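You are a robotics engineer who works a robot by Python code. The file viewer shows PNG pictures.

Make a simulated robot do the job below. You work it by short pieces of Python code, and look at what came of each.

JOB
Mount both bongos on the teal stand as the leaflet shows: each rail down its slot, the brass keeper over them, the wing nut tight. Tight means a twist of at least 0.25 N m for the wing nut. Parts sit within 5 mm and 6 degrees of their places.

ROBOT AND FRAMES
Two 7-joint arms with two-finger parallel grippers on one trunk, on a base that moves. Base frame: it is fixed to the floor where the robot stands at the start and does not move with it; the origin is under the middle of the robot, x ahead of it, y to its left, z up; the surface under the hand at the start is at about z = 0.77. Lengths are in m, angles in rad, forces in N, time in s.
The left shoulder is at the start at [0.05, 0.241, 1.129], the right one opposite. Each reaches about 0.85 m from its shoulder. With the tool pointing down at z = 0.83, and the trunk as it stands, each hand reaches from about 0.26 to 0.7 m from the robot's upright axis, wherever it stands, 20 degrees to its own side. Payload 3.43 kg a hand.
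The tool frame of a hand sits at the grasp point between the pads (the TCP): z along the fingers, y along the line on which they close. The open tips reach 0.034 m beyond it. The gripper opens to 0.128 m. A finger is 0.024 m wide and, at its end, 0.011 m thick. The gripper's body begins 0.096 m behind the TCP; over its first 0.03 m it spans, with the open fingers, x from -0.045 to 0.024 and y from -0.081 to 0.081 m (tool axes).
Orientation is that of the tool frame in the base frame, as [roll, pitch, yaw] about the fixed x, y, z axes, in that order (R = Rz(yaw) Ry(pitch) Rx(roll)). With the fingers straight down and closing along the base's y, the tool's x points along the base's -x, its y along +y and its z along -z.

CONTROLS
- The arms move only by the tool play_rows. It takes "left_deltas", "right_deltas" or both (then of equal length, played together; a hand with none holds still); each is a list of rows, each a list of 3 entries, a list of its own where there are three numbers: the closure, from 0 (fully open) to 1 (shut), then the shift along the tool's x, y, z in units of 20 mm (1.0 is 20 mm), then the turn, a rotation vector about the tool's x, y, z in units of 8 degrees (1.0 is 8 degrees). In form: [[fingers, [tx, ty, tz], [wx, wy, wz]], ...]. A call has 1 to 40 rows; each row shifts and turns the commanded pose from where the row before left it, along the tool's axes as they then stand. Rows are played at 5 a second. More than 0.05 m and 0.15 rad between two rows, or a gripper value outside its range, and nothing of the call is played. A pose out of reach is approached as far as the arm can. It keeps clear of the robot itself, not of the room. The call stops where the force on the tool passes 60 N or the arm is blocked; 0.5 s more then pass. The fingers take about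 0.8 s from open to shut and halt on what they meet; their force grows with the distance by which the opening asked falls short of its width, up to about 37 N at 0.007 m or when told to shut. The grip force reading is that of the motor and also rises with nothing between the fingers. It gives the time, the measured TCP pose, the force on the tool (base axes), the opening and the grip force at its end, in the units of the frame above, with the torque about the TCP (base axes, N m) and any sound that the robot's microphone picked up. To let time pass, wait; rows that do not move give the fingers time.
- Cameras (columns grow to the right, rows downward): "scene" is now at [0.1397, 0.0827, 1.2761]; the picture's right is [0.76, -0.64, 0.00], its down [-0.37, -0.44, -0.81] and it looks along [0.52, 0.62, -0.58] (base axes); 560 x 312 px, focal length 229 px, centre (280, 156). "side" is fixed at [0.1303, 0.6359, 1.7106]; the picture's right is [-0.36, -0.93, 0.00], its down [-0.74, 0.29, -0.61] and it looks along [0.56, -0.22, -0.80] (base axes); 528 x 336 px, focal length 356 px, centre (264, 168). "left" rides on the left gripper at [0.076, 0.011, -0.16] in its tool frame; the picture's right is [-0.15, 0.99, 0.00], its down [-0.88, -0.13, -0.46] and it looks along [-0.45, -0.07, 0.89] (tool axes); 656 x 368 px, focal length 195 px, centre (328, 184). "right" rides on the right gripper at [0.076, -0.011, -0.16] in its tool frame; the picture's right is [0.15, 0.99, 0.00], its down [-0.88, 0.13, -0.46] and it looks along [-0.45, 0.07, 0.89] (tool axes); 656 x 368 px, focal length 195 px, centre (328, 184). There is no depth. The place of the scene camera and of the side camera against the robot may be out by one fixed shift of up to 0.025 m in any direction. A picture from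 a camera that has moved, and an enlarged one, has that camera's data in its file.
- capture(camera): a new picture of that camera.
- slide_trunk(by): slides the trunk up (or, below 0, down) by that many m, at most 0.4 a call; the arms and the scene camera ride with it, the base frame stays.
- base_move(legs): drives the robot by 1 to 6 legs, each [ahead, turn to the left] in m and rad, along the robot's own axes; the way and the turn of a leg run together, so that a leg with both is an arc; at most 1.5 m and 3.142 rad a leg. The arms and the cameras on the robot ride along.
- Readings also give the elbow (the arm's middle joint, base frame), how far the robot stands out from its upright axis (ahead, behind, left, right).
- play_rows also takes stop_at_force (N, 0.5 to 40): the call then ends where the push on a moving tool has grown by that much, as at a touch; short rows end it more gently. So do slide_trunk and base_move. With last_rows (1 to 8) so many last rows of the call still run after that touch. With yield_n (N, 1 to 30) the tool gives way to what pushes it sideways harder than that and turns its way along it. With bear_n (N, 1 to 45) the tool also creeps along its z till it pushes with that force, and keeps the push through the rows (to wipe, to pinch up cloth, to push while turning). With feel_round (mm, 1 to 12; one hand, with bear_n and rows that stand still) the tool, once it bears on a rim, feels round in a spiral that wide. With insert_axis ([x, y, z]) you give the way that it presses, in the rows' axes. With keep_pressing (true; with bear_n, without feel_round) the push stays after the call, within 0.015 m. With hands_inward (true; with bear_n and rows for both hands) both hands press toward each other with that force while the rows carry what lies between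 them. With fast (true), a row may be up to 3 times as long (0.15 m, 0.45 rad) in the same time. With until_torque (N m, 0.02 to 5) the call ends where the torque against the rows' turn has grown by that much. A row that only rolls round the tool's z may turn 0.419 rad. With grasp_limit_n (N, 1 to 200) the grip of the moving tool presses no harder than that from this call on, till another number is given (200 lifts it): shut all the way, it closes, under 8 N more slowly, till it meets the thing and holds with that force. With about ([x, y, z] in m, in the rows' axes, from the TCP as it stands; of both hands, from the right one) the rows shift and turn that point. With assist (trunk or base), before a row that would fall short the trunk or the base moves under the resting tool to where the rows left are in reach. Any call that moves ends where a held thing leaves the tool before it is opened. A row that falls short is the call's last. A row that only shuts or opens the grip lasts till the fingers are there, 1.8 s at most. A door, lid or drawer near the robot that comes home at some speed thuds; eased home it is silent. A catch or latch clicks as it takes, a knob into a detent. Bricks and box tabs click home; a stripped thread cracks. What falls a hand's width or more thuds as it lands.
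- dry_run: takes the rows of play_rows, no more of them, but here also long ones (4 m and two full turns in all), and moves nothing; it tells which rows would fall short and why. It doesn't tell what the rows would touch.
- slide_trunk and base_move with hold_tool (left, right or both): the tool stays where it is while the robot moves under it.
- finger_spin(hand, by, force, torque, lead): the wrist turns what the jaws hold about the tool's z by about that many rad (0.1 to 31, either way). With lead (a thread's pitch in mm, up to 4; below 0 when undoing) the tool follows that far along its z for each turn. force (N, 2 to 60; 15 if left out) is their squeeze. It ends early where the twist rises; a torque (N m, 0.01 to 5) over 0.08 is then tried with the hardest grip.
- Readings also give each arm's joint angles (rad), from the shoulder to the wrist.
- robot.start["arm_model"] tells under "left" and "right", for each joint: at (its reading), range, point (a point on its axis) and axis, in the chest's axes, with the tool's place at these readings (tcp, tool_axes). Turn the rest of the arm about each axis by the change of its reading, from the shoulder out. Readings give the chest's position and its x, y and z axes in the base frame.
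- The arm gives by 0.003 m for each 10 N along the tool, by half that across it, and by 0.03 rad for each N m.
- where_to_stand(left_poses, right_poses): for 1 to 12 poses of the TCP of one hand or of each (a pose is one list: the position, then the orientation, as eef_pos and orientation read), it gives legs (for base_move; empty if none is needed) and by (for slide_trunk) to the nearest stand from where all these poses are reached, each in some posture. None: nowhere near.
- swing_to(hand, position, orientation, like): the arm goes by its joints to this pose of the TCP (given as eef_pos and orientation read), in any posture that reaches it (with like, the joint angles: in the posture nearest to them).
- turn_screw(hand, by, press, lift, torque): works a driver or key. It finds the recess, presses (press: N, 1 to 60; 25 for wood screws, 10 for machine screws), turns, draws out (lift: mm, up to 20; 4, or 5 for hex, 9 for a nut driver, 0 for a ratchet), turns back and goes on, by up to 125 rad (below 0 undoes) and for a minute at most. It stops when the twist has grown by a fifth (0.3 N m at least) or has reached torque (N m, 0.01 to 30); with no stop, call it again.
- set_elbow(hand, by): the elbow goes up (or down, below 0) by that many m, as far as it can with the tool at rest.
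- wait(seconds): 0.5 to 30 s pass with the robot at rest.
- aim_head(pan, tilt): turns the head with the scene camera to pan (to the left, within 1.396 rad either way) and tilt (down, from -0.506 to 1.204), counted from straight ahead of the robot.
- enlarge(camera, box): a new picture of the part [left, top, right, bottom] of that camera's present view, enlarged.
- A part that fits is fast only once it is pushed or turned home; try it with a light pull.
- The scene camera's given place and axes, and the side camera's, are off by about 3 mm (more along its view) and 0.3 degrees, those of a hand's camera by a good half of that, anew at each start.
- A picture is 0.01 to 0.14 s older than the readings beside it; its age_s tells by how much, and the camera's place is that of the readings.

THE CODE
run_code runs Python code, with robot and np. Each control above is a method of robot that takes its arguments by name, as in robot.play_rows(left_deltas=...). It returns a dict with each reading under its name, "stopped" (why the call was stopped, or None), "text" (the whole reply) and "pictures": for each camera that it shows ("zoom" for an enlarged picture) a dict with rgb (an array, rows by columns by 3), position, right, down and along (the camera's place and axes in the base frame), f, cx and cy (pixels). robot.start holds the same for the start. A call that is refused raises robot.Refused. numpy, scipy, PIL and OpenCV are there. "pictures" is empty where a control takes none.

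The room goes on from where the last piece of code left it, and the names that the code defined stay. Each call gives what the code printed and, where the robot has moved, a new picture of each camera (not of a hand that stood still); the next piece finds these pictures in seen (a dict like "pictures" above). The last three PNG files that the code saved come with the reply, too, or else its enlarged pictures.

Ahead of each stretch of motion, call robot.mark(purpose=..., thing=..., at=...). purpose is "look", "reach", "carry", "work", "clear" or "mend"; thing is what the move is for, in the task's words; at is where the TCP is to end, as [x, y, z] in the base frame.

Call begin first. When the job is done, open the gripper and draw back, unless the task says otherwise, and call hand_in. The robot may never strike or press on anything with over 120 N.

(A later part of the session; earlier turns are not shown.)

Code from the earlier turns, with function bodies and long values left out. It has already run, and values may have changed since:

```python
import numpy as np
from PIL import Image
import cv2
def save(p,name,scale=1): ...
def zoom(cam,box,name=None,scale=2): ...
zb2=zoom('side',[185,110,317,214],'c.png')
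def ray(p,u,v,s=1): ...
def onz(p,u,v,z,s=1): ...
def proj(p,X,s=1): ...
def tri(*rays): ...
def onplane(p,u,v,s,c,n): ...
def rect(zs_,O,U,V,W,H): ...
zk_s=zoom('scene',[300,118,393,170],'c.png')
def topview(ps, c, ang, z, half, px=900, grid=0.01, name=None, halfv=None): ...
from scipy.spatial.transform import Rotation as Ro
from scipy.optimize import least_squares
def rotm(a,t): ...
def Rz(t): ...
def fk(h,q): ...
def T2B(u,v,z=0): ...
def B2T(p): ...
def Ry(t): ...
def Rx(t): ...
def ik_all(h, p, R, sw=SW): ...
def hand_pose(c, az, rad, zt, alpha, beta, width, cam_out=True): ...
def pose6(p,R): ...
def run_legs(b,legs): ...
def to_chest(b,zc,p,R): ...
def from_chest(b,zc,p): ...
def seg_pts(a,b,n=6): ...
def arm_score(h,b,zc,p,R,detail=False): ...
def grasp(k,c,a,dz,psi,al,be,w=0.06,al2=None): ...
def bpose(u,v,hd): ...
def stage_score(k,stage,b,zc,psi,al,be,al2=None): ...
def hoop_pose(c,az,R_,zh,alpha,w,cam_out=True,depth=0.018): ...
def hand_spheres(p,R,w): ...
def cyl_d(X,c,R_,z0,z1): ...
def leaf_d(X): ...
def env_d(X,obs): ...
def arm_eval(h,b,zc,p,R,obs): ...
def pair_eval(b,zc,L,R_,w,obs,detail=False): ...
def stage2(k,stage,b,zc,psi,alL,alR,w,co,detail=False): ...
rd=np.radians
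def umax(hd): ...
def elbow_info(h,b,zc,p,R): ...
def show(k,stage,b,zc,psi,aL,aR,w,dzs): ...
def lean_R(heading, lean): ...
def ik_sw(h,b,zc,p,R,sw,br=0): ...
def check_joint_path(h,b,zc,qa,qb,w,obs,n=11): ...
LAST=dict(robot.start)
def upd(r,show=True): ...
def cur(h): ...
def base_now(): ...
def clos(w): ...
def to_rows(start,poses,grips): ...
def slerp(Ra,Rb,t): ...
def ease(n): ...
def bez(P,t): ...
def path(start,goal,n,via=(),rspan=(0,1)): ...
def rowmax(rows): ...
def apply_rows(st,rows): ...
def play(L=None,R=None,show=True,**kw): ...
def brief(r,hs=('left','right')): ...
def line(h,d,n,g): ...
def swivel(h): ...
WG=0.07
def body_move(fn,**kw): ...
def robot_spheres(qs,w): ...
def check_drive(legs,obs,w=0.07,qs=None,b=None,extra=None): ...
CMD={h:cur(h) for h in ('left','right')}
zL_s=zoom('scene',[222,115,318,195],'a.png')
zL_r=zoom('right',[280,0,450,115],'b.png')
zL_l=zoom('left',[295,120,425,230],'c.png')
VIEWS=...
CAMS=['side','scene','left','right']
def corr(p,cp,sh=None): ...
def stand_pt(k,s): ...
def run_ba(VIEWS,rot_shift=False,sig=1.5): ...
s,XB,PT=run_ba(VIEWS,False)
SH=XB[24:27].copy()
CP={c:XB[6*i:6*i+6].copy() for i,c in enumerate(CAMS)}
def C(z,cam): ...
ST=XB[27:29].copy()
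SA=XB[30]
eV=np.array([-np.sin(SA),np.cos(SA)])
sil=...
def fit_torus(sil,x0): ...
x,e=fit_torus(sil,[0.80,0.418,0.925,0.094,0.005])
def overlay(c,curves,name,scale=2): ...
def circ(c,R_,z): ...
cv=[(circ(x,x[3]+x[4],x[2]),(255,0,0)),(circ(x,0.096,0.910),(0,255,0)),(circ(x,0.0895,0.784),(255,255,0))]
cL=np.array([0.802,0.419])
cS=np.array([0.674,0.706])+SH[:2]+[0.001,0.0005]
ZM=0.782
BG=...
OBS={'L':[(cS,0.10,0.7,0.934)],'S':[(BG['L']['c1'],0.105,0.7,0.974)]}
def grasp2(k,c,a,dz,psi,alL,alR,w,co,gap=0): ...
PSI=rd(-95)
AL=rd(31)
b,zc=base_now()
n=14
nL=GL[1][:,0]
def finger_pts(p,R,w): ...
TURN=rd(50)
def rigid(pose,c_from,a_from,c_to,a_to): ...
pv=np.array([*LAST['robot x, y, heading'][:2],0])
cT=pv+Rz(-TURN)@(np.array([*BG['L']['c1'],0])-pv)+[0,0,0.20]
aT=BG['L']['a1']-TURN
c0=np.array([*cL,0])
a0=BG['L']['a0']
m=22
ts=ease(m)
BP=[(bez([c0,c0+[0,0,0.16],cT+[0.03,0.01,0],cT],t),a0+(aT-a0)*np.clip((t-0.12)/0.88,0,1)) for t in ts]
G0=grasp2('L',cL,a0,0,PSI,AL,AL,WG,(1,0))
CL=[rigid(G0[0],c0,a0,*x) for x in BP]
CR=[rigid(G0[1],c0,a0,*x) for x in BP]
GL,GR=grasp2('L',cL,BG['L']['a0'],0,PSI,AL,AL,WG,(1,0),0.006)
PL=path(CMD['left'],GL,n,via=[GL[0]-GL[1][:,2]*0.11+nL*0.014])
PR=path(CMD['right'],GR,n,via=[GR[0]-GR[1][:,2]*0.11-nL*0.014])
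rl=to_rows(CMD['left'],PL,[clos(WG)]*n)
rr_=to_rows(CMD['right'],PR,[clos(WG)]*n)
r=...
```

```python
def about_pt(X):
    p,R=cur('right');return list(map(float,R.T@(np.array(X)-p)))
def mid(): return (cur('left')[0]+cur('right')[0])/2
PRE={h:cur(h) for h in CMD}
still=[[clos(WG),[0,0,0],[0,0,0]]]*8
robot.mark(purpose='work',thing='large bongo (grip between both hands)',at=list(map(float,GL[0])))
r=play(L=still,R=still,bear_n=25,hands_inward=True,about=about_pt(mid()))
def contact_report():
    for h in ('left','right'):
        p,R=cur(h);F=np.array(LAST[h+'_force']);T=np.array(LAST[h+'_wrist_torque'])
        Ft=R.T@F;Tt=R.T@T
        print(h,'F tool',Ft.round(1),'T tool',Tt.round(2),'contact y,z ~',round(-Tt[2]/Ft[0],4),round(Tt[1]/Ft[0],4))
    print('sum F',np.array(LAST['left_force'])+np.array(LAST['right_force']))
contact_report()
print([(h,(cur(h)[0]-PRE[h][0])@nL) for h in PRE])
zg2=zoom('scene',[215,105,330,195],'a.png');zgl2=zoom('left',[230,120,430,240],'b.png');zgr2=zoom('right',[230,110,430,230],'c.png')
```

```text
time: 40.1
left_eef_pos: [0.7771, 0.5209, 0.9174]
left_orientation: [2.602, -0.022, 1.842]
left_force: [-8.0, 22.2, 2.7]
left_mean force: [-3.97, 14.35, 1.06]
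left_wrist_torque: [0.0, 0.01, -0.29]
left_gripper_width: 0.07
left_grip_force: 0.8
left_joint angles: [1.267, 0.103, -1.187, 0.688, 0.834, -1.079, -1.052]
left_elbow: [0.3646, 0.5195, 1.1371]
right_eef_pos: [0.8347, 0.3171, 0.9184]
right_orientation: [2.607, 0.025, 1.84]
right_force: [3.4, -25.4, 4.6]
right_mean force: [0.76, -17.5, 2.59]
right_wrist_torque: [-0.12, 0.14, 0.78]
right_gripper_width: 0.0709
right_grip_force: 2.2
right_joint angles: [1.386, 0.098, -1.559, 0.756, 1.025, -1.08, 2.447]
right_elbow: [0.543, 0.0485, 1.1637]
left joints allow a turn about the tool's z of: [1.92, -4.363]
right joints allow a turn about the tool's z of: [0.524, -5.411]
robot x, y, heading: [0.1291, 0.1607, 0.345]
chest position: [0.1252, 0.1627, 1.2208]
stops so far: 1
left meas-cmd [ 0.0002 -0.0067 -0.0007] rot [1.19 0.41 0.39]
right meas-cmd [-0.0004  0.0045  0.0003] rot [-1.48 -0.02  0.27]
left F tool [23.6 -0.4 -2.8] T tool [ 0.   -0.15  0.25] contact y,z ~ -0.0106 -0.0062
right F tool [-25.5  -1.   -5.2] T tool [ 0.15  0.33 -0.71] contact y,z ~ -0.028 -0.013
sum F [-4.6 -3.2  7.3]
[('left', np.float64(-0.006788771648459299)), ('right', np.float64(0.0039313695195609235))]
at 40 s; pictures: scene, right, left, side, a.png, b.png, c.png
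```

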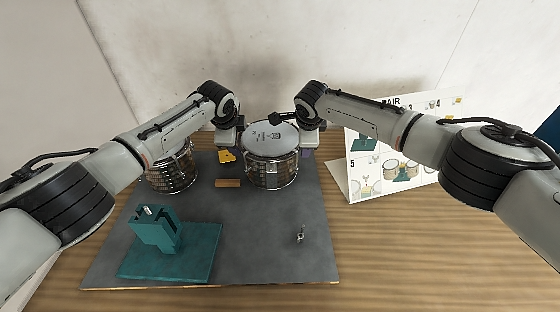

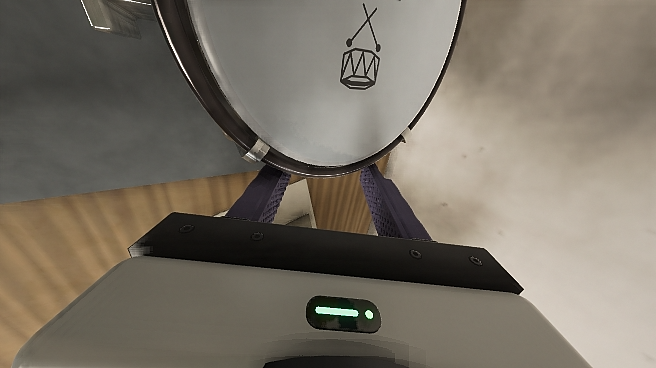

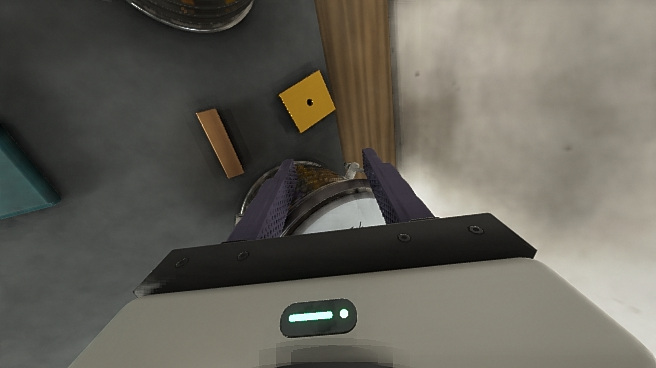

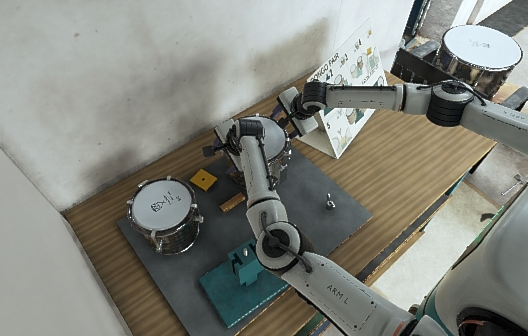

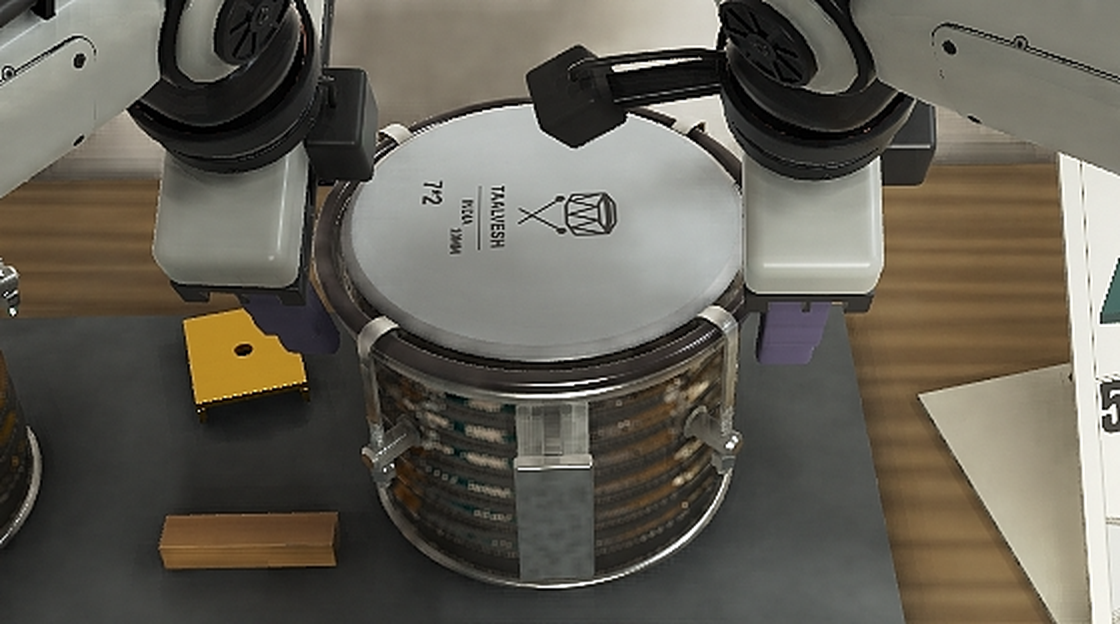

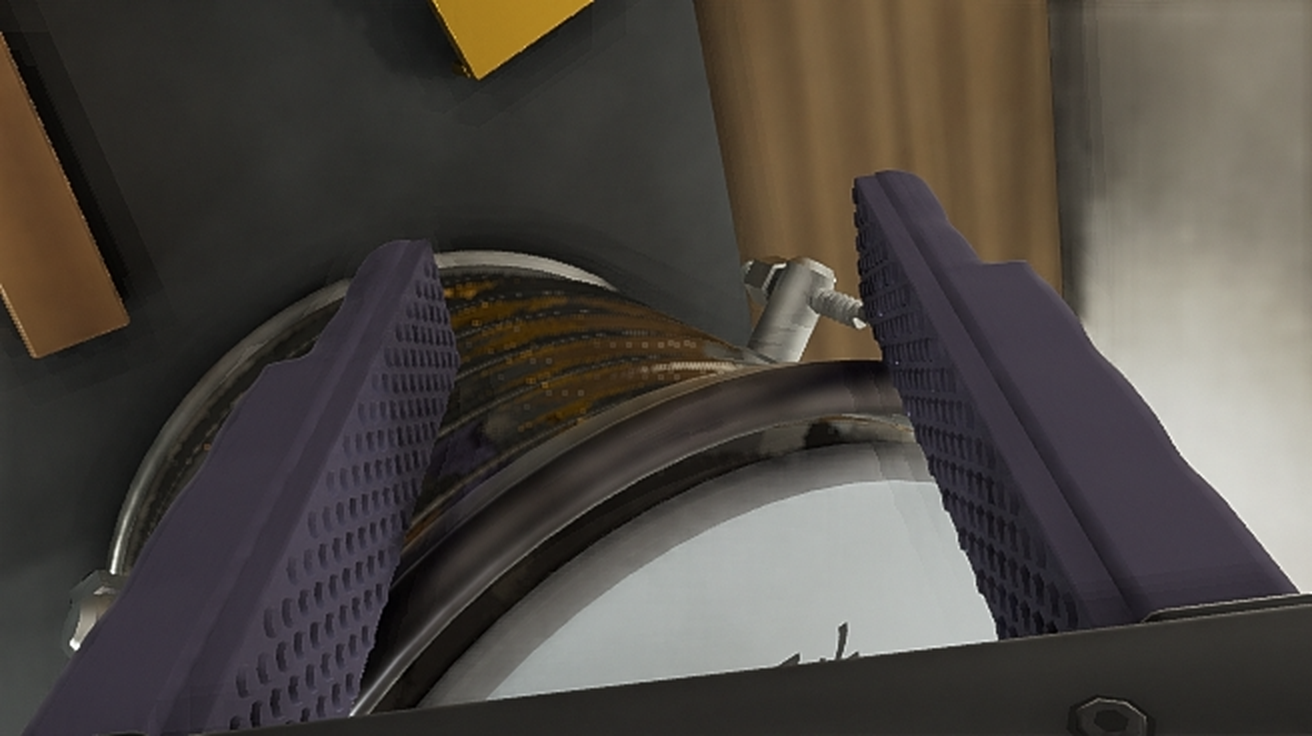

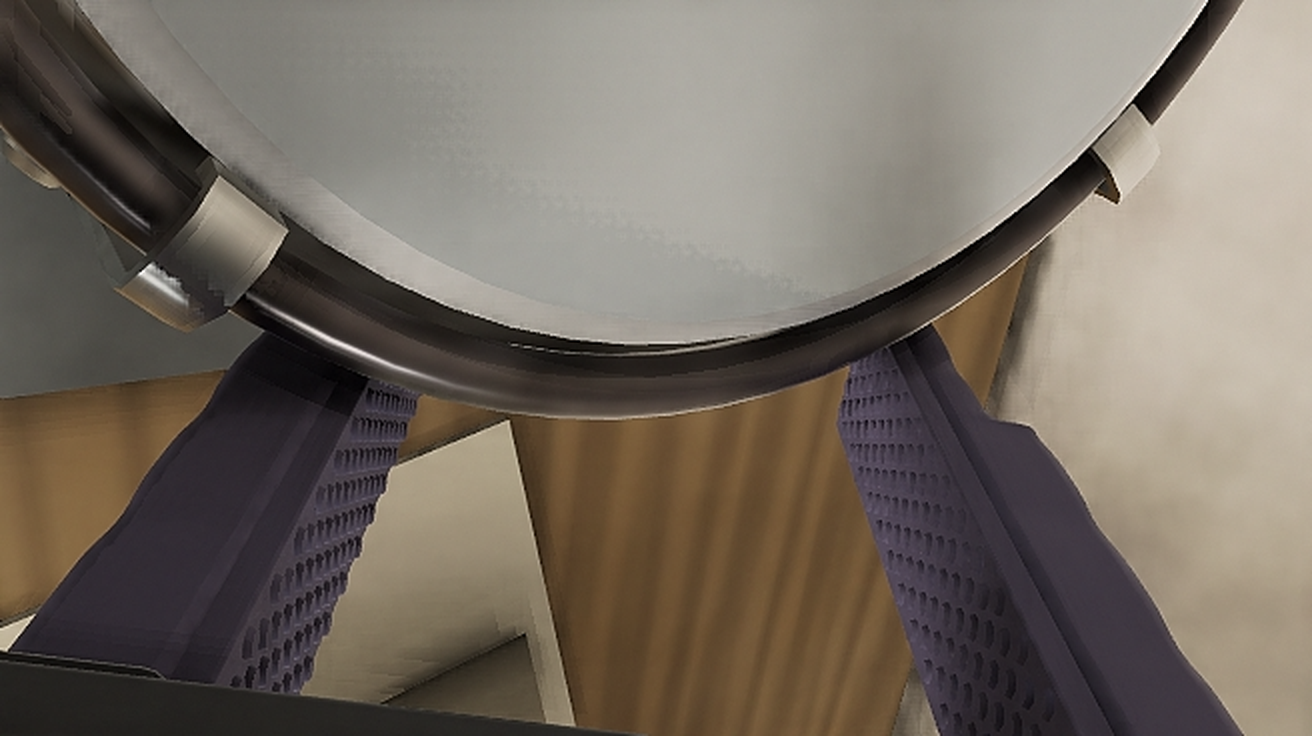

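```python
def resync_pos():
    for h in CMD: CMD[h]=(cur(h)[0],CMD[h][1])
def duo_rows(X,PLs,PRs,w):
    out=[]
    for h,P in (('left',PLs),('right',PRs)):
        p,R=CMD[h];o=R.T@(X-p)
        out.append(to_rows((X,R),[(pp+RR@o,RR) for pp,RR in P],[clos(w)]*len(P)))
    return out
def duo(PLs,PRs,X=None,w=None,N=25,show=True,**kw):
    w=w or WG;X=mid() if X is None else X
    rl,rr=duo_rows(X,PLs,PRs,w);p,R=CMD['right']
    r=robot.play_rows(left_deltas=rl,right_deltas=rr,bear_n=N,hands_inward=True,about=list(map(float,R.T@(X-p))),**kw);upd(r,False)
    CMD['left']=PLs[-1];CMD['right']=PRs[-1]
    if show: brief(r);contact_report()
    resync_pos();return r
resync_pos()
ts=ease(6)
PLs=[(CMD['left'][0]+[0,0,0.03*t],CMD['left'][1]@Rz(rd(0.3)*min(1,3*t))) for t in ts]
PRs=[(CMD['right'][0]+[0,0,0.03*t],CMD['right'][1]@Rz(rd(-0.9)*min(1,3*t))) for t in ts]
PLs+=[PLs[-1]]*2;PRs+=[PRs[-1]]*2
robot.mark(purpose='carry',thing='large bongo',at=list(map(float,CMD['left'][0]+[0,0,0.03])))
r=duo(PLs,PRs)
zg3=zoom('scene',[215,100,330,190],'a.png');zgr3=zoom('right',[60,0,460,200],'b.png')
```

```text
time: 41.9
left_eef_pos: [0.7785, 0.5221, 0.9426]
left_orientation: [2.607, -0.026, 1.844]
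left_force: [-5.1, 22.8, -5.1]
left_mean force: [-5.15, 24.79, -4.86]
left_wrist_torque: [0.12, 0.06, -0.28]
left_gripper_width: 0.0703
left_grip_force: 1.8
left_joint angles: [1.3, 0.117, -1.173, 0.73, 0.84, -1.141, -1.047]
left_elbow: [0.366, 0.5249, 1.1427]
right_eef_pos: [0.8354, 0.3182, 0.9433]
right_orientation: [2.607, 0.037, 1.845]
right_force: [5.1, -23.4, -5.5]
right_mean force: [5.58, -24.63, -5.42]
right_wrist_torque: [-0.13, -0.1, 0.59]
right_gripper_width: 0.071
right_grip_force: 3.0
right_joint angles: [1.422, 0.11, -1.539, 0.794, 1.025, -1.133, 2.443]
right_elbow: [0.5493, 0.0456, 1.1764]
left joints allow a turn about the tool's z of: [2.094, -4.363]
right joints allow a turn about the tool's z of: [0.524, -5.411]
robot x, y, heading: [0.1291, 0.1607, 0.345]
chest position: [0.1273, 0.1631, 1.2208]
stops so far: 1
left meas-cmd [ 0.0014  0.0012 -0.0048] rot [1.19 0.71 0.77]
right meas-cmd [ 0.0007  0.0011 -0.0051] rot [-1.69 -0.1  -0.22]
left F tool [23.2 -1.8  5.5] T tool [ 0.02 -0.03  0.31] contact y,z ~ -0.0133 -0.0013
right F tool [-23.7  -4.5   4.8] T tool [-0.08  0.17 -0.58] contact y,z ~ -0.0246 -0.0071
sum F [  0.   -0.6 -10.6]
at 42 s; pictures: scene, right, left, side, a.png, b.png
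```

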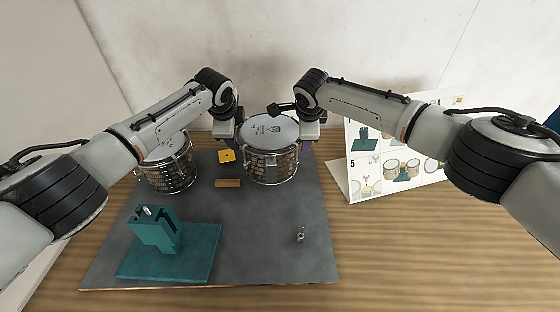

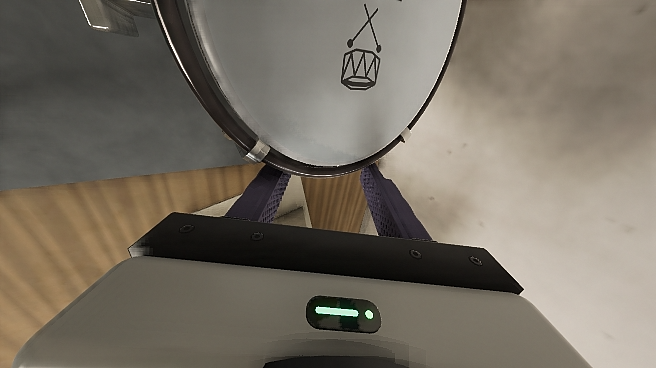

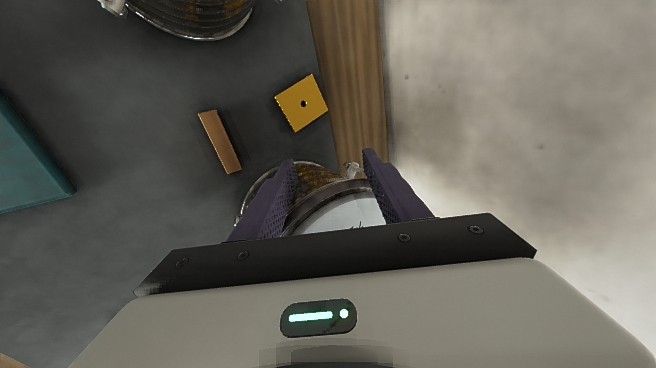

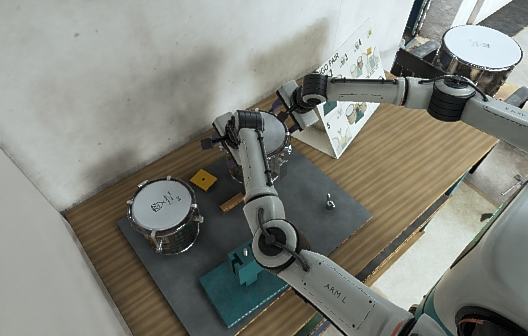

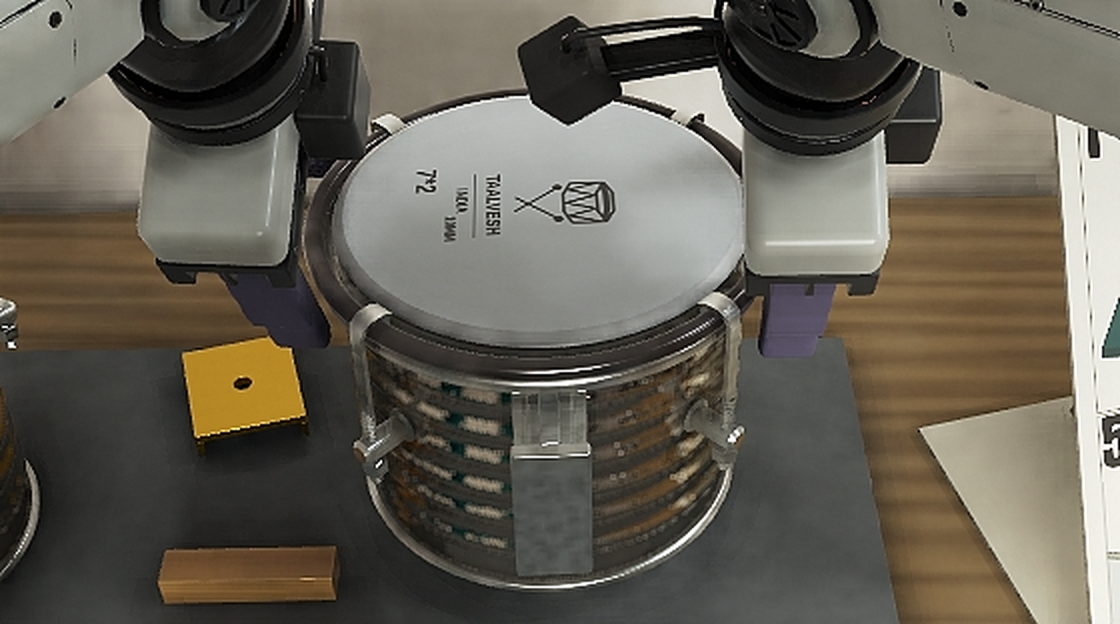

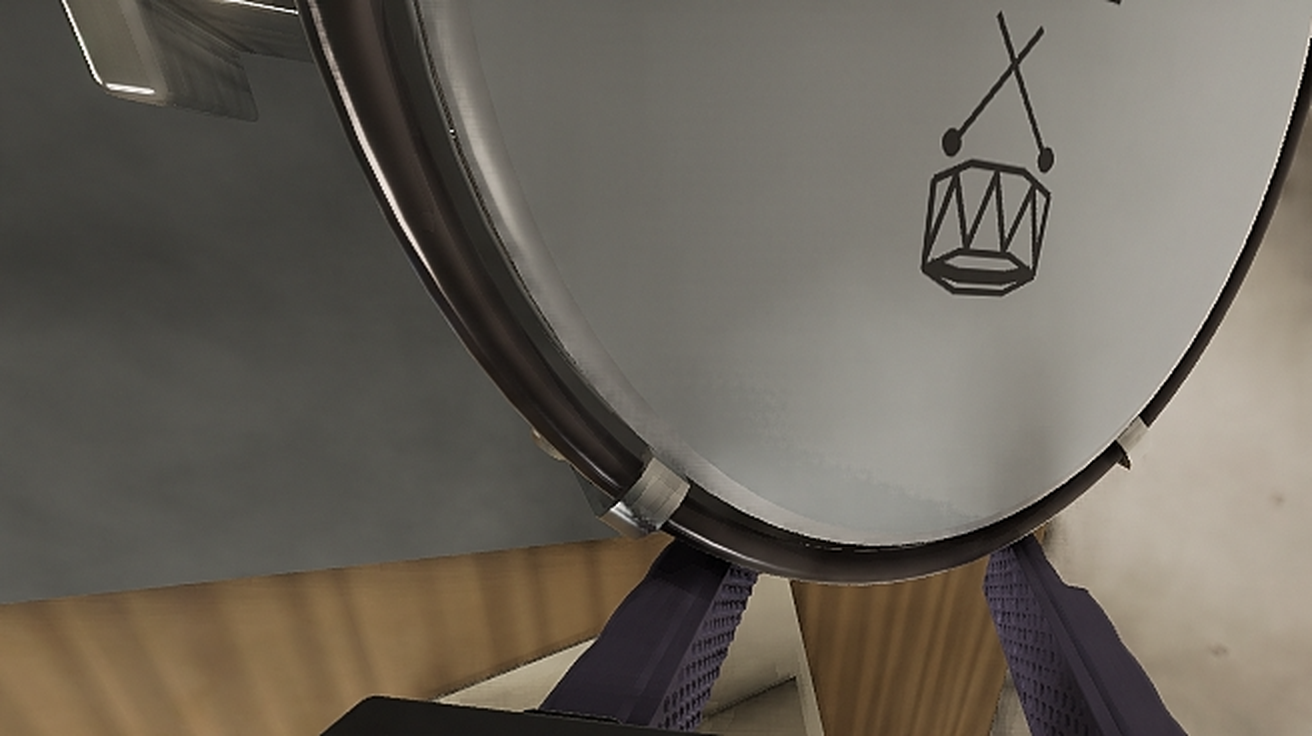

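```python
def toB(k,P): g=BG[k];return Rz(-g['a0'])@(P-np.array([*g['c0'],ZM]))
ML={k:toB('L',PT[k]) for k in ('ballF','ballN','lineF','lineN','star','ra','rb','rba','rbb')};print({k:v.round(4) for k,v in ML.items()})
def fit_pose(M,views,x0,prior=None):
    # x: position of the bottom centre, yaw, tilt x, tilt y (base axes)
    def f(x):
        R=Ro.from_rotvec([x[4],x[5],0]).as_matrix()@Rz(x[3]);r=[]
        for c,obs in views:
            X=np.array([x[:3]+R@M[k] for k in obs]);r.append((proj(c,X,2)-np.array(list(obs.values()))).ravel()/1.5)
        r.append((x-x0)/np.array(prior if prior is not None else [0.01,0.01,0.01,0.1,0.05,0.05]))
        return np.concatenate(r)
    s=least_squares(f,np.array(x0,float),loss='soft_l1');return s.x,s.fun
def ppose(x): return 'pos %s yaw %.2f tilt %s'%(x[:3].round(4),np.degrees(x[3]),np.degrees(x[4:]).round(2))
x,e=fit_pose(ML,[(C(zg3,'scene'),{'ra':(512,456),'rb':(593,454),'rba':(517,576),'rbb':(591,573),'ballF':(557,187),'ballN':(558,218),'lineF':(474,174),'lineN':(474,238),'star':(429,181)}),
(C(zgr3,'right'),{'ballN':(952,141),'ballF':(1046,159),'rb':(97,88)})],np.array([*cL,ZM+0.025,BG['L']['a0'],0,0]))
print(ppose(x),e.round(1))
BP0=x.copy()
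TURN=rd(45)
pv=np.array([*LAST['robot x, y, heading'][:2],0])
c0=x[:3].copy();a0=x[3]
cT=pv+Rz(-TURN)@(np.array([*BG['L']['c1'],0])-pv)+[0,0,ZM+0.205];aT=BG['L']['a1']-TURN
m=22;ts=ease(m)
BP=[(bez([c0,c0+[0,0,0.11],cT+[0.03,0.012,0],cT],t),a0+(aT-a0)*t) for t in ts]
CL=[rigid(CMD['left'],c0,a0,*q) for q in BP];CR=[rigid(CMD['right'],c0,a0,*q) for q in BP]
b,zc=base_now()
th=np.linspace(0,2*np.pi,36)
def drum_pts(c,R_=0.105): return np.concatenate([c+np.stack([r_*np.cos(th),r_*np.sin(th),np.full_like(th,z)],1) for r_,z in ((R_-0.015,0),(R_+0.012,0.075),(R_,0.15))])
for i in (3,7,11,15,21): print(B2T(BP[i][0]),'drum clr %.3f'%env_d(drum_pts(BP[i][0]),OBS['L']).min(),'hands %.3f'%min((env_d(hand_spheres(*h,WG)[0],OBS['L'])-hand_spheres(*h,WG)[1]).min() for h in (CL[i],CR[i])),'\n  ',elbow_info('left',b,zc,*CL[i]),'\n  ',elbow_info('right',b,zc,*CR[i]))
print(robot.dry_run(left_deltas=to_rows(CMD['left'],CL,[clos(WG)]*m),right_deltas=to_rows(CMD['right'],CR,[clos(WG)]*m))['text'])
qs={'left':ik_sw('left',b,zc,*CL[-1],90)[0],'right':ik_sw('right',b,zc,*CR[-1],87)[0]};print(qs)
cc=to_chest(b,zc,cT,np.eye(3))[0]
check_drive([[0,TURN]],OBS['L'],qs=qs,extra=lambda bb,z:' drum %.3f'%env_d(drum_pts(from_chest(bb,z,cc)),OBS['L']).min())
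```

```text
{'ballF': array([-0.0099,  0.0065,  0.1522]), 'ballN': array([0.0123, 0.0064, 0.1521]), 'lineF': array([-0.0221, -0.0286,  0.1517]), 'lineN': array([ 0.0232, -0.0285,  0.1518]), 'star': array([-0.0185, -0.0479,  0.1514]), 'ra': array([ 0.1247, -0.0152,  0.1241]), 'rb': array([0.1246, 0.0146, 0.1244]), 'rba': array([ 0.1249, -0.0156,  0.0584]), 'rbb': array([0.1252, 0.0155, 0.0577])}
pos [0.8012 0.4204 0.8057] yaw 200.38 tilt [-0.18  0.77] [-0.7  0.4 -2.  -0.8 -0.4 -2.4  1.5 -1.3 -0.1 -0.3  0.1 -0.4  0.8 -0.3
  0.  -1.1  0.7 -0.5 -3.7 -0.5 -4.  -0.5  0.2  0.3 -0.1  0.1 -0.1  0.
 -0.1  0.3]
[0.8894 0.1501 0.8421] drum clr 0.102 hands 0.073 
   d0.567 sw   -5.. 135 wall first 0.335 worst 0.215 q [ 1.06 -0.12 -0.27  0.89  0.03 -1.43 -1.29] 
   d0.573 sw   -5.. 135 wall first 0.664 worst 0.664 q [ 1.09 -0.16 -0.28  0.84  0.01 -1.41  1.88]
[0.8751 0.1387 0.8976] drum clr 0.081 hands 0.070 
   d0.546 sw   -5.. 135 wall first 0.354 worst 0.208 q [ 1.08 -0.16 -0.28  1.06 -0.05 -1.65 -1.14] 
   d0.567 sw   -5.. 135 wall first 0.673 worst 0.673 q [ 1.16 -0.12 -0.24  0.89  0.11 -1.51  1.7 ]
[0.847  0.1183 0.9487] drum clr 0.059 hands 0.055 
   d0.525 sw    0.. 135 wall first 0.370 worst 0.216 q [ 1.12 -0.2  -0.39  1.21 -0.09 -1.89 -0.91] 
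   d0.558 sw   -5.. 135 wall first 0.688 worst 0.688 q [ 1.22 -0.07 -0.21  0.97  0.23 -1.64  1.52]
[0.8171 0.1009 0.9781] drum clr 0.057 hands 0.061 
   d0.511 sw   65.. 135 wall first 0.254 worst 0.233 q [ 1.62  0.14 -1.33  1.29  0.99 -1.81 -0.1 ] 
   d0.551 sw   -5.. 135 wall first 0.700 worst 0.700 q [ 1.25 -0.02 -0.19  1.03  0.35 -1.73  1.37]
[0.7935 0.0935 0.987 ] drum clr 0.066 hands 0.070 
   d0.503 sw   80.. 135 wall first 0.255 worst 0.249 q [ 1.79  0.11 -1.53  1.34  1.24 -1.81  0.18] 
   d0.549 sw   -5.. 135 wall first 0.707 worst 0.707 q [ 1.26  0.   -0.18  1.04  0.43 -1.78  1.25]
every row is in reach
{'left': array([ 1.7384,  0.1047, -1.4581,  1.3409,  1.1639, -1.8564,  0.155 ]), 'right': array([ 1.729 ,  0.4278, -1.4953,  1.0444,  1.6095, -1.224 ,  1.5857])}
[0.172 0.113]   11  arms 0.148 (18) table 0.107 drum 0.120
[0.172 0.113]   20  arms 0.111 (0) table 0.085 drum 0.058
[0.172 0.113]   29  arms 0.101 (0) table 0.067 drum 0.019
[0.172 0.113]   38  arms 0.099 (16) table 0.055 drum 0.019
[0.172 0.113]   47  arms 0.080 (4) table 0.047 drum 0.023
at 42 s; pictures: scene, side
```

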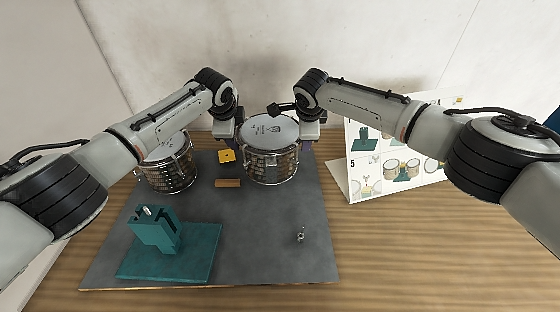

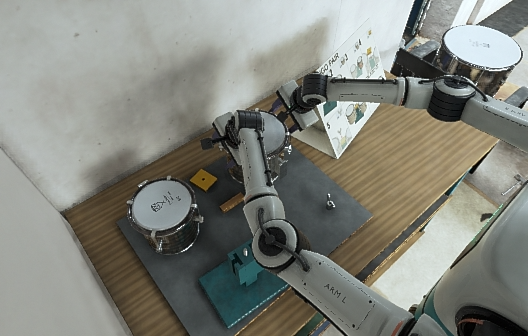

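```python
GF=grasp2('L',BG['L']['c1'],BG['L']['a1'],0.04,PSI,AL,AL,WG,(1,0))
robot.mark(purpose='carry',thing='large bongo',at=list(map(float,GF[0][0])))
r=duo(CL,CR,N=28)
print(swivel('left'),swivel('right'))
zg4=zoom('scene',[205,65,365,200],'a.png');zgr4=zoom('right',[60,0,460,200],'b.png')
```

```text
time: 46.7
left_eef_pos: [0.6652, 0.3951, 1.1233]
left_orientation: [2.602, -0.056, 2.499]
left_force: [-24.7, 17.5, -7.0]
left_wrist_torque: [0.83, 0.66, -0.89]
left_gripper_width: 0.0705
left_grip_force: 2.6
left_joint angles: [1.524, -0.065, -1.114, 1.145, 0.73, -2.033, -0.113]
left_elbow: [0.3917, 0.4796, 1.2142]
right_eef_pos: [0.8184, 0.2897, 1.1259]
right_orientation: [2.609, 0.041, 2.534]
right_force: [25.9, -17.5, -2.1]
right_wrist_torque: [-0.54, -0.48, 0.95]
right_gripper_width: 0.0703
right_grip_force: 0.9
right_joint angles: [1.613, 0.358, -1.234, 0.998, 1.365, -1.354, 1.569]
right_elbow: [0.5649, -0.0306, 1.2371]
left joints allow a turn about the tool's z of: [2.967, -2.967]
right joints allow a turn about the tool's z of: [1.396, -4.538]
robot x, y, heading: [0.1291, 0.1607, 0.345]
chest position: [0.1272, 0.163, 1.2208]
stops so far: 1
left meas-cmd [ 0.021  -0.004  -0.0006] rot [ 1.75  2.5  -0.59]
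right meas-cmd [0.0019 0.0136 0.0013] rot [-1.48 -1.27  0.38]
left F tool [29.8 -5.1  7. ] T tool [-0.32  0.43  1.28] contact y,z ~ -0.0428 0.0145
right F tool [-31.1  -1.4   3.1] T tool [ 0.13 -0.12 -1.18] contact y,z ~ -0.0379 0.0038
sum F [ 1.2  0.  -9.1]
(np.float64(66.0), np.float64(0.5344458344451736)) (np.float64(73.0), np.float64(0.5547854739493185))
at 47 s; pictures: scene, right, left, side, a.png, b.png
```

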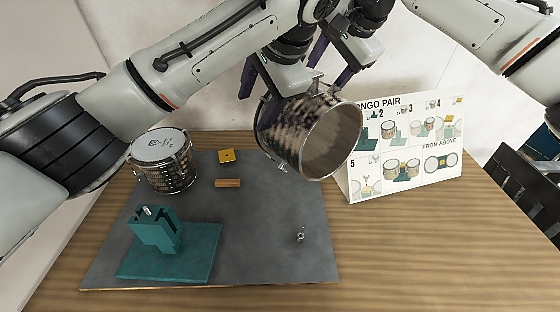

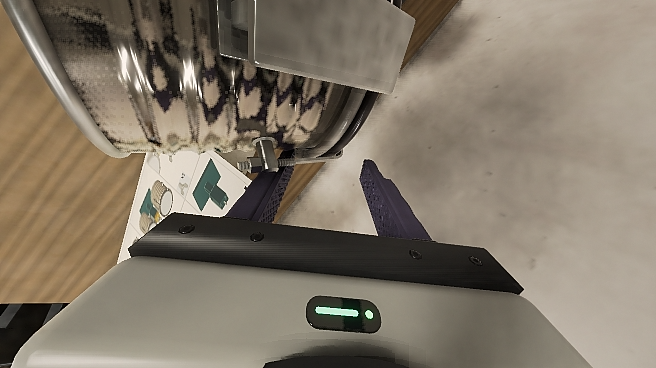

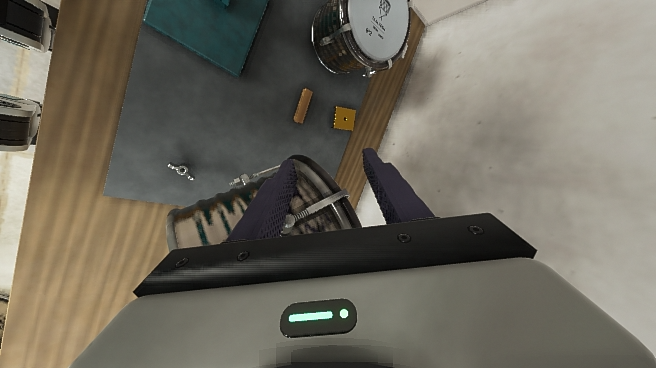

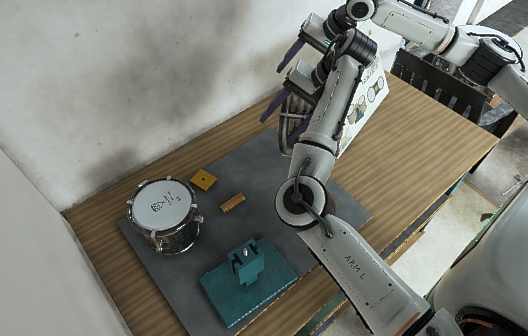

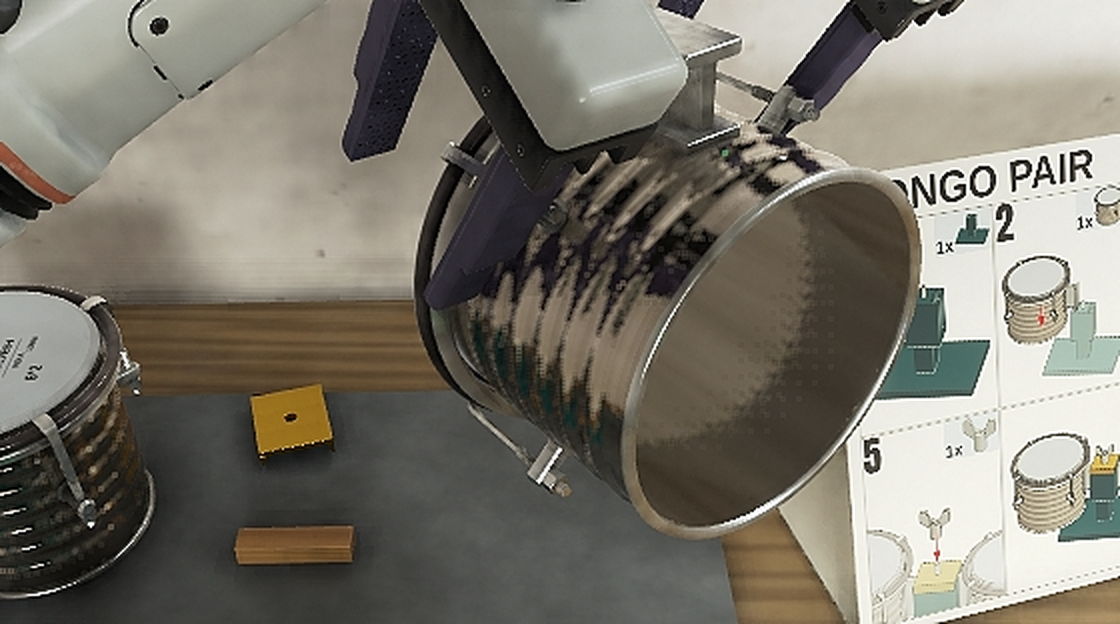

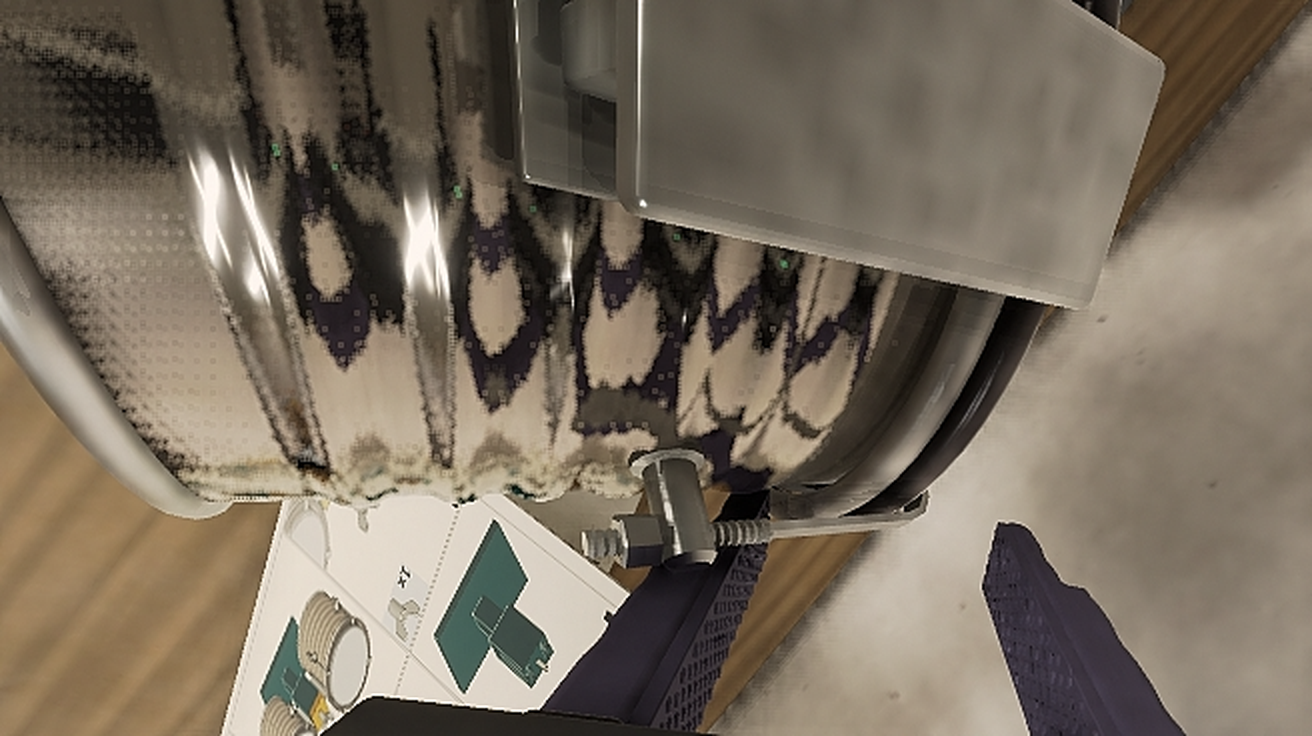

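```python
zm_l=zoom('left',[150,120,430,270],'a.png');zm_side=zoom('side',[250,20,400,170],'b.png');zm_r=zoom('right',[0,0,460,258],'c.png')
print(seen['scene']['age_s'])
```

```text
0.031
at 47 s; pictures: a.png, b.png, c.png
```

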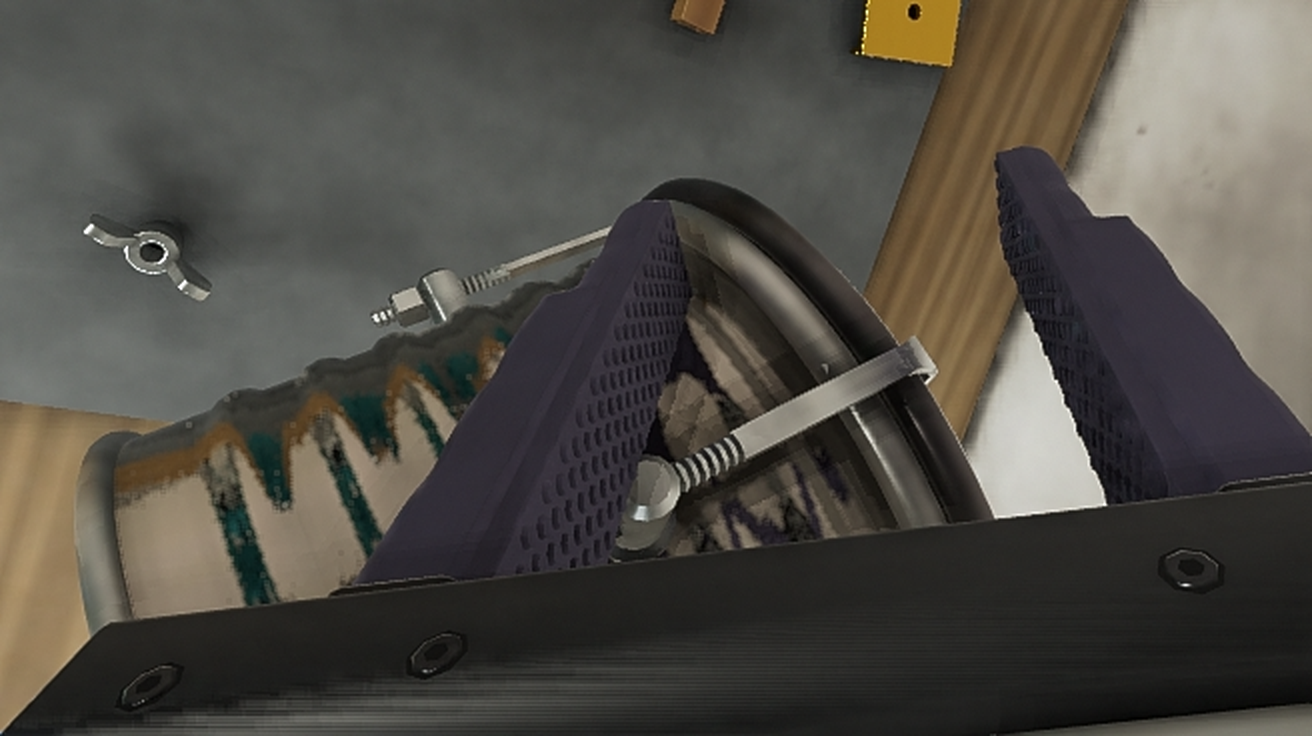

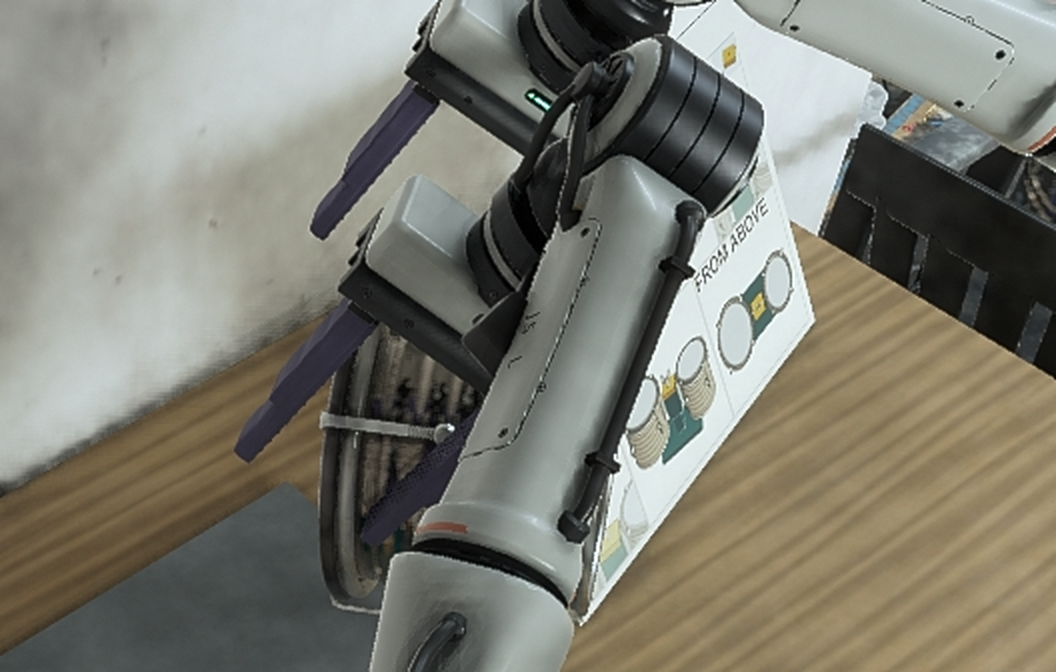

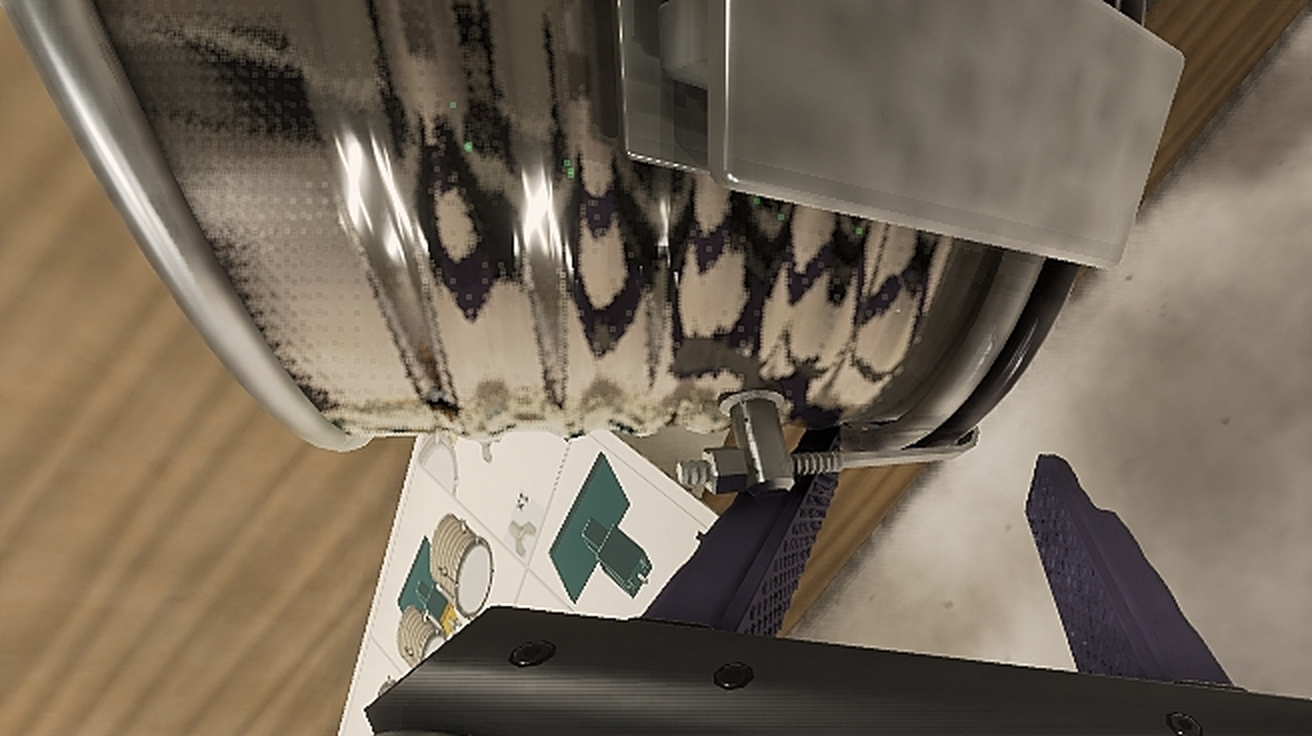

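```python
for k,(y,z) in {'ra':(-0.015,0.1243),'rb':(0.015,0.1243),'rba':(-0.015,0.058),'rbb':(0.015,0.058)}.items(): ML[k]=np.array([0.1247,y,z])
X1=tri(ray(C(zb2,'side'),540,459,2),ray(C(zk_s,'scene'),441,328,2))[0];X2=tri(ray(C(zb2,'side'),790,287,2),ray(C(zk_s,'scene'),1037,492,2))[0]
print(toB('L',X1),toB('L',X2))
RLUG=np.hypot(*toB('L',X1)[:2]);ZLUG=toB('L',X1)[2]
for a in (45,-45,135,-135): ML['lug%d'%a]=np.array([RLUG*np.cos(rd(a)),RLUG*np.sin(rd(a)),ZLUG])
def fit6(M,views,rings,p0,R0_):
    th=np.linspace(0,2*np.pi,2000)
    def f(x):
        R=Ro.from_rotvec(x[3:]).as_matrix()@R0_;r=[]
        for c,obs in views:
            X=np.array([x[:3]+R@M[k] for k in obs]);r.append((proj(c,X,2)-np.array(list(obs.values()))).ravel()/3)
        for c,Rr,zr,uvs in rings:
            q=proj(c,x[:3]+np.stack([Rr*np.cos(th),Rr*np.sin(th),np.full_like(th,zr)],1)@R.T,2)
            r.append(np.array([np.linalg.norm(q-uv,axis=1).min() for uv in uvs])/3)
        return np.concatenate(r)
    s=least_squares(f,np.r_[p0,0,0,0],loss='soft_l1',x_scale=[0.01]*3+[0.1]*3,diff_step=None);return s.x[:3],Ro.from_rotvec(s.x[3:]).as_matrix()@R0_,s.fun
nn=cur('left')[0]-cur('right')[0];nn/=np.linalg.norm(nn)
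Rg=rotm(nn,rd(85))@Rz(aT)
pg=mid()-[0,0,0.05]-Rg[:,2]*0.13
pB,RB,e=fit6(ML,[(C(zm_r,'right'),{'rbb':(727,184),'rb':(1118,268),'ra':(1185,58)}),(C(zg4,'scene'),{'rbb':(741,40),'lug-135':(535,480),'lug45':(808,98),'lug-45':(552,212)}),(C(zm_l,'left'),{'lug-45':(652,487)})],
 [(C(zg4,'scene'),0.0855,0.002,[(860,174),(916,250),(700,533),(629,440),(700,262),(830,458)])],pg,Rg)
print(pB,RB,e.round(1),sep='\n');print('tilt',np.degrees(np.arccos(RB[2,2])))
def inB(X,pB_,RB_): return (X-pB_)@RB_
for h,sx in (('left',-1),('right',1)):
    p,R=cur(h);print(h,'finger dir in bongo',(RB.T@R[:,2]).round(2),'x',(RB.T@R[:,0]).round(2))
    for nm,l in (('tip inner',(sx*0.012,-0.035,0.034)),('tip outer',(sx*0.012,-0.046,0.034)),('z0 inner',(sx*0.012,-0.035,0)),('z-.05 inner',(sx*0.012,-0.035,-0.05)),('fwd tip',(sx*0.012,0.035,0.034))):
        q=inB(p+R@np.array(l),pB,RB);print('  ',nm,q.round(4),'r %.4f az %.1f'%(np.hypot(q[0],q[1]),np.degrees(np.arctan2(q[1],q[0]))))
def drum_curves(pB_,RB_,k='L'):
    s=1 if k=='L' else 0.86;out=[]
    for r_,z,col in ((0.0855*s,0.002,(255,255,0)),(0.1005*s,0.144,(255,0,0)),(0.095*s,0.131,(0,255,0))): out.append((pB_+circ((0,0),r_,z)@RB_.T,col))
    d=BG[k]['dr'];out.append((pB_+np.array([[d,-.015,.058],[d,.015,.058],[d,.015,.1243],[d,-.015,.1243],[d,-.015,.058]])@RB_.T,(0,255,255)));return out
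overlay(C(zg4,'scene'),drum_curves(pB,RB),'a.png');overlay(C(zm_l,'left'),drum_curves(pB,RB),'b.png');overlay(C(zm_side,'side'),drum_curves(pB,RB),'c.png')
```

```text
[ 0.0787 -0.0778  0.085 ] [0.079  0.0778 0.0843]
[0.6546 0.2298 1.0627]
[[ 0.0502  0.7987  0.5997]
 [ 0.0466 -0.6016  0.7974]
 [ 0.9977 -0.0121 -0.0674]]
[  0.7  -0.4  -1.2   1.1   0.2  -0.    2.2  -0.6  -0.9  -1.2  -4.3  -2.5
 -10.6  -7.6  -0.5  -0.6   2.3   1.9   0.8   1.6   5.2   0.2]
tilt 93.86555604890896
left finger dir in bongo [-0.82 -0.04  0.57] x [ 0.04 -1.   -0.01]
   tip inner [ 0.0204 -0.0817  0.1248] r 0.0842 az -76.0
   tip outer [ 0.0141 -0.082   0.1157] r 0.0832 az -80.2
   z0 inner [ 0.0483 -0.0804  0.1054] r 0.0938 az -59.0
   z-.05 inner [ 0.0893 -0.0785  0.0769] r 0.1189 az -41.3
   fwd tip [ 0.0603 -0.0804  0.1823] r 0.1004 az -53.1
right finger dir in bongo [-0.82  0.03  0.57] x [-0.06 -1.   -0.03]
   tip inner [0.0257 0.085  0.1317] r 0.0888 az 73.2
   tip outer [0.0195 0.0857 0.1226] r 0.0879 az 77.2
   z0 inner [0.0537 0.0841 0.1124] r 0.0998 az 57.4
   z-.05 inner [0.0949 0.0828 0.0842] r 0.1260 az 41.1
   fwd tip [0.0651 0.0809 0.1893] r 0.1038 az 51.2
at 47 s; pictures: a.png, b.png, c.png
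```

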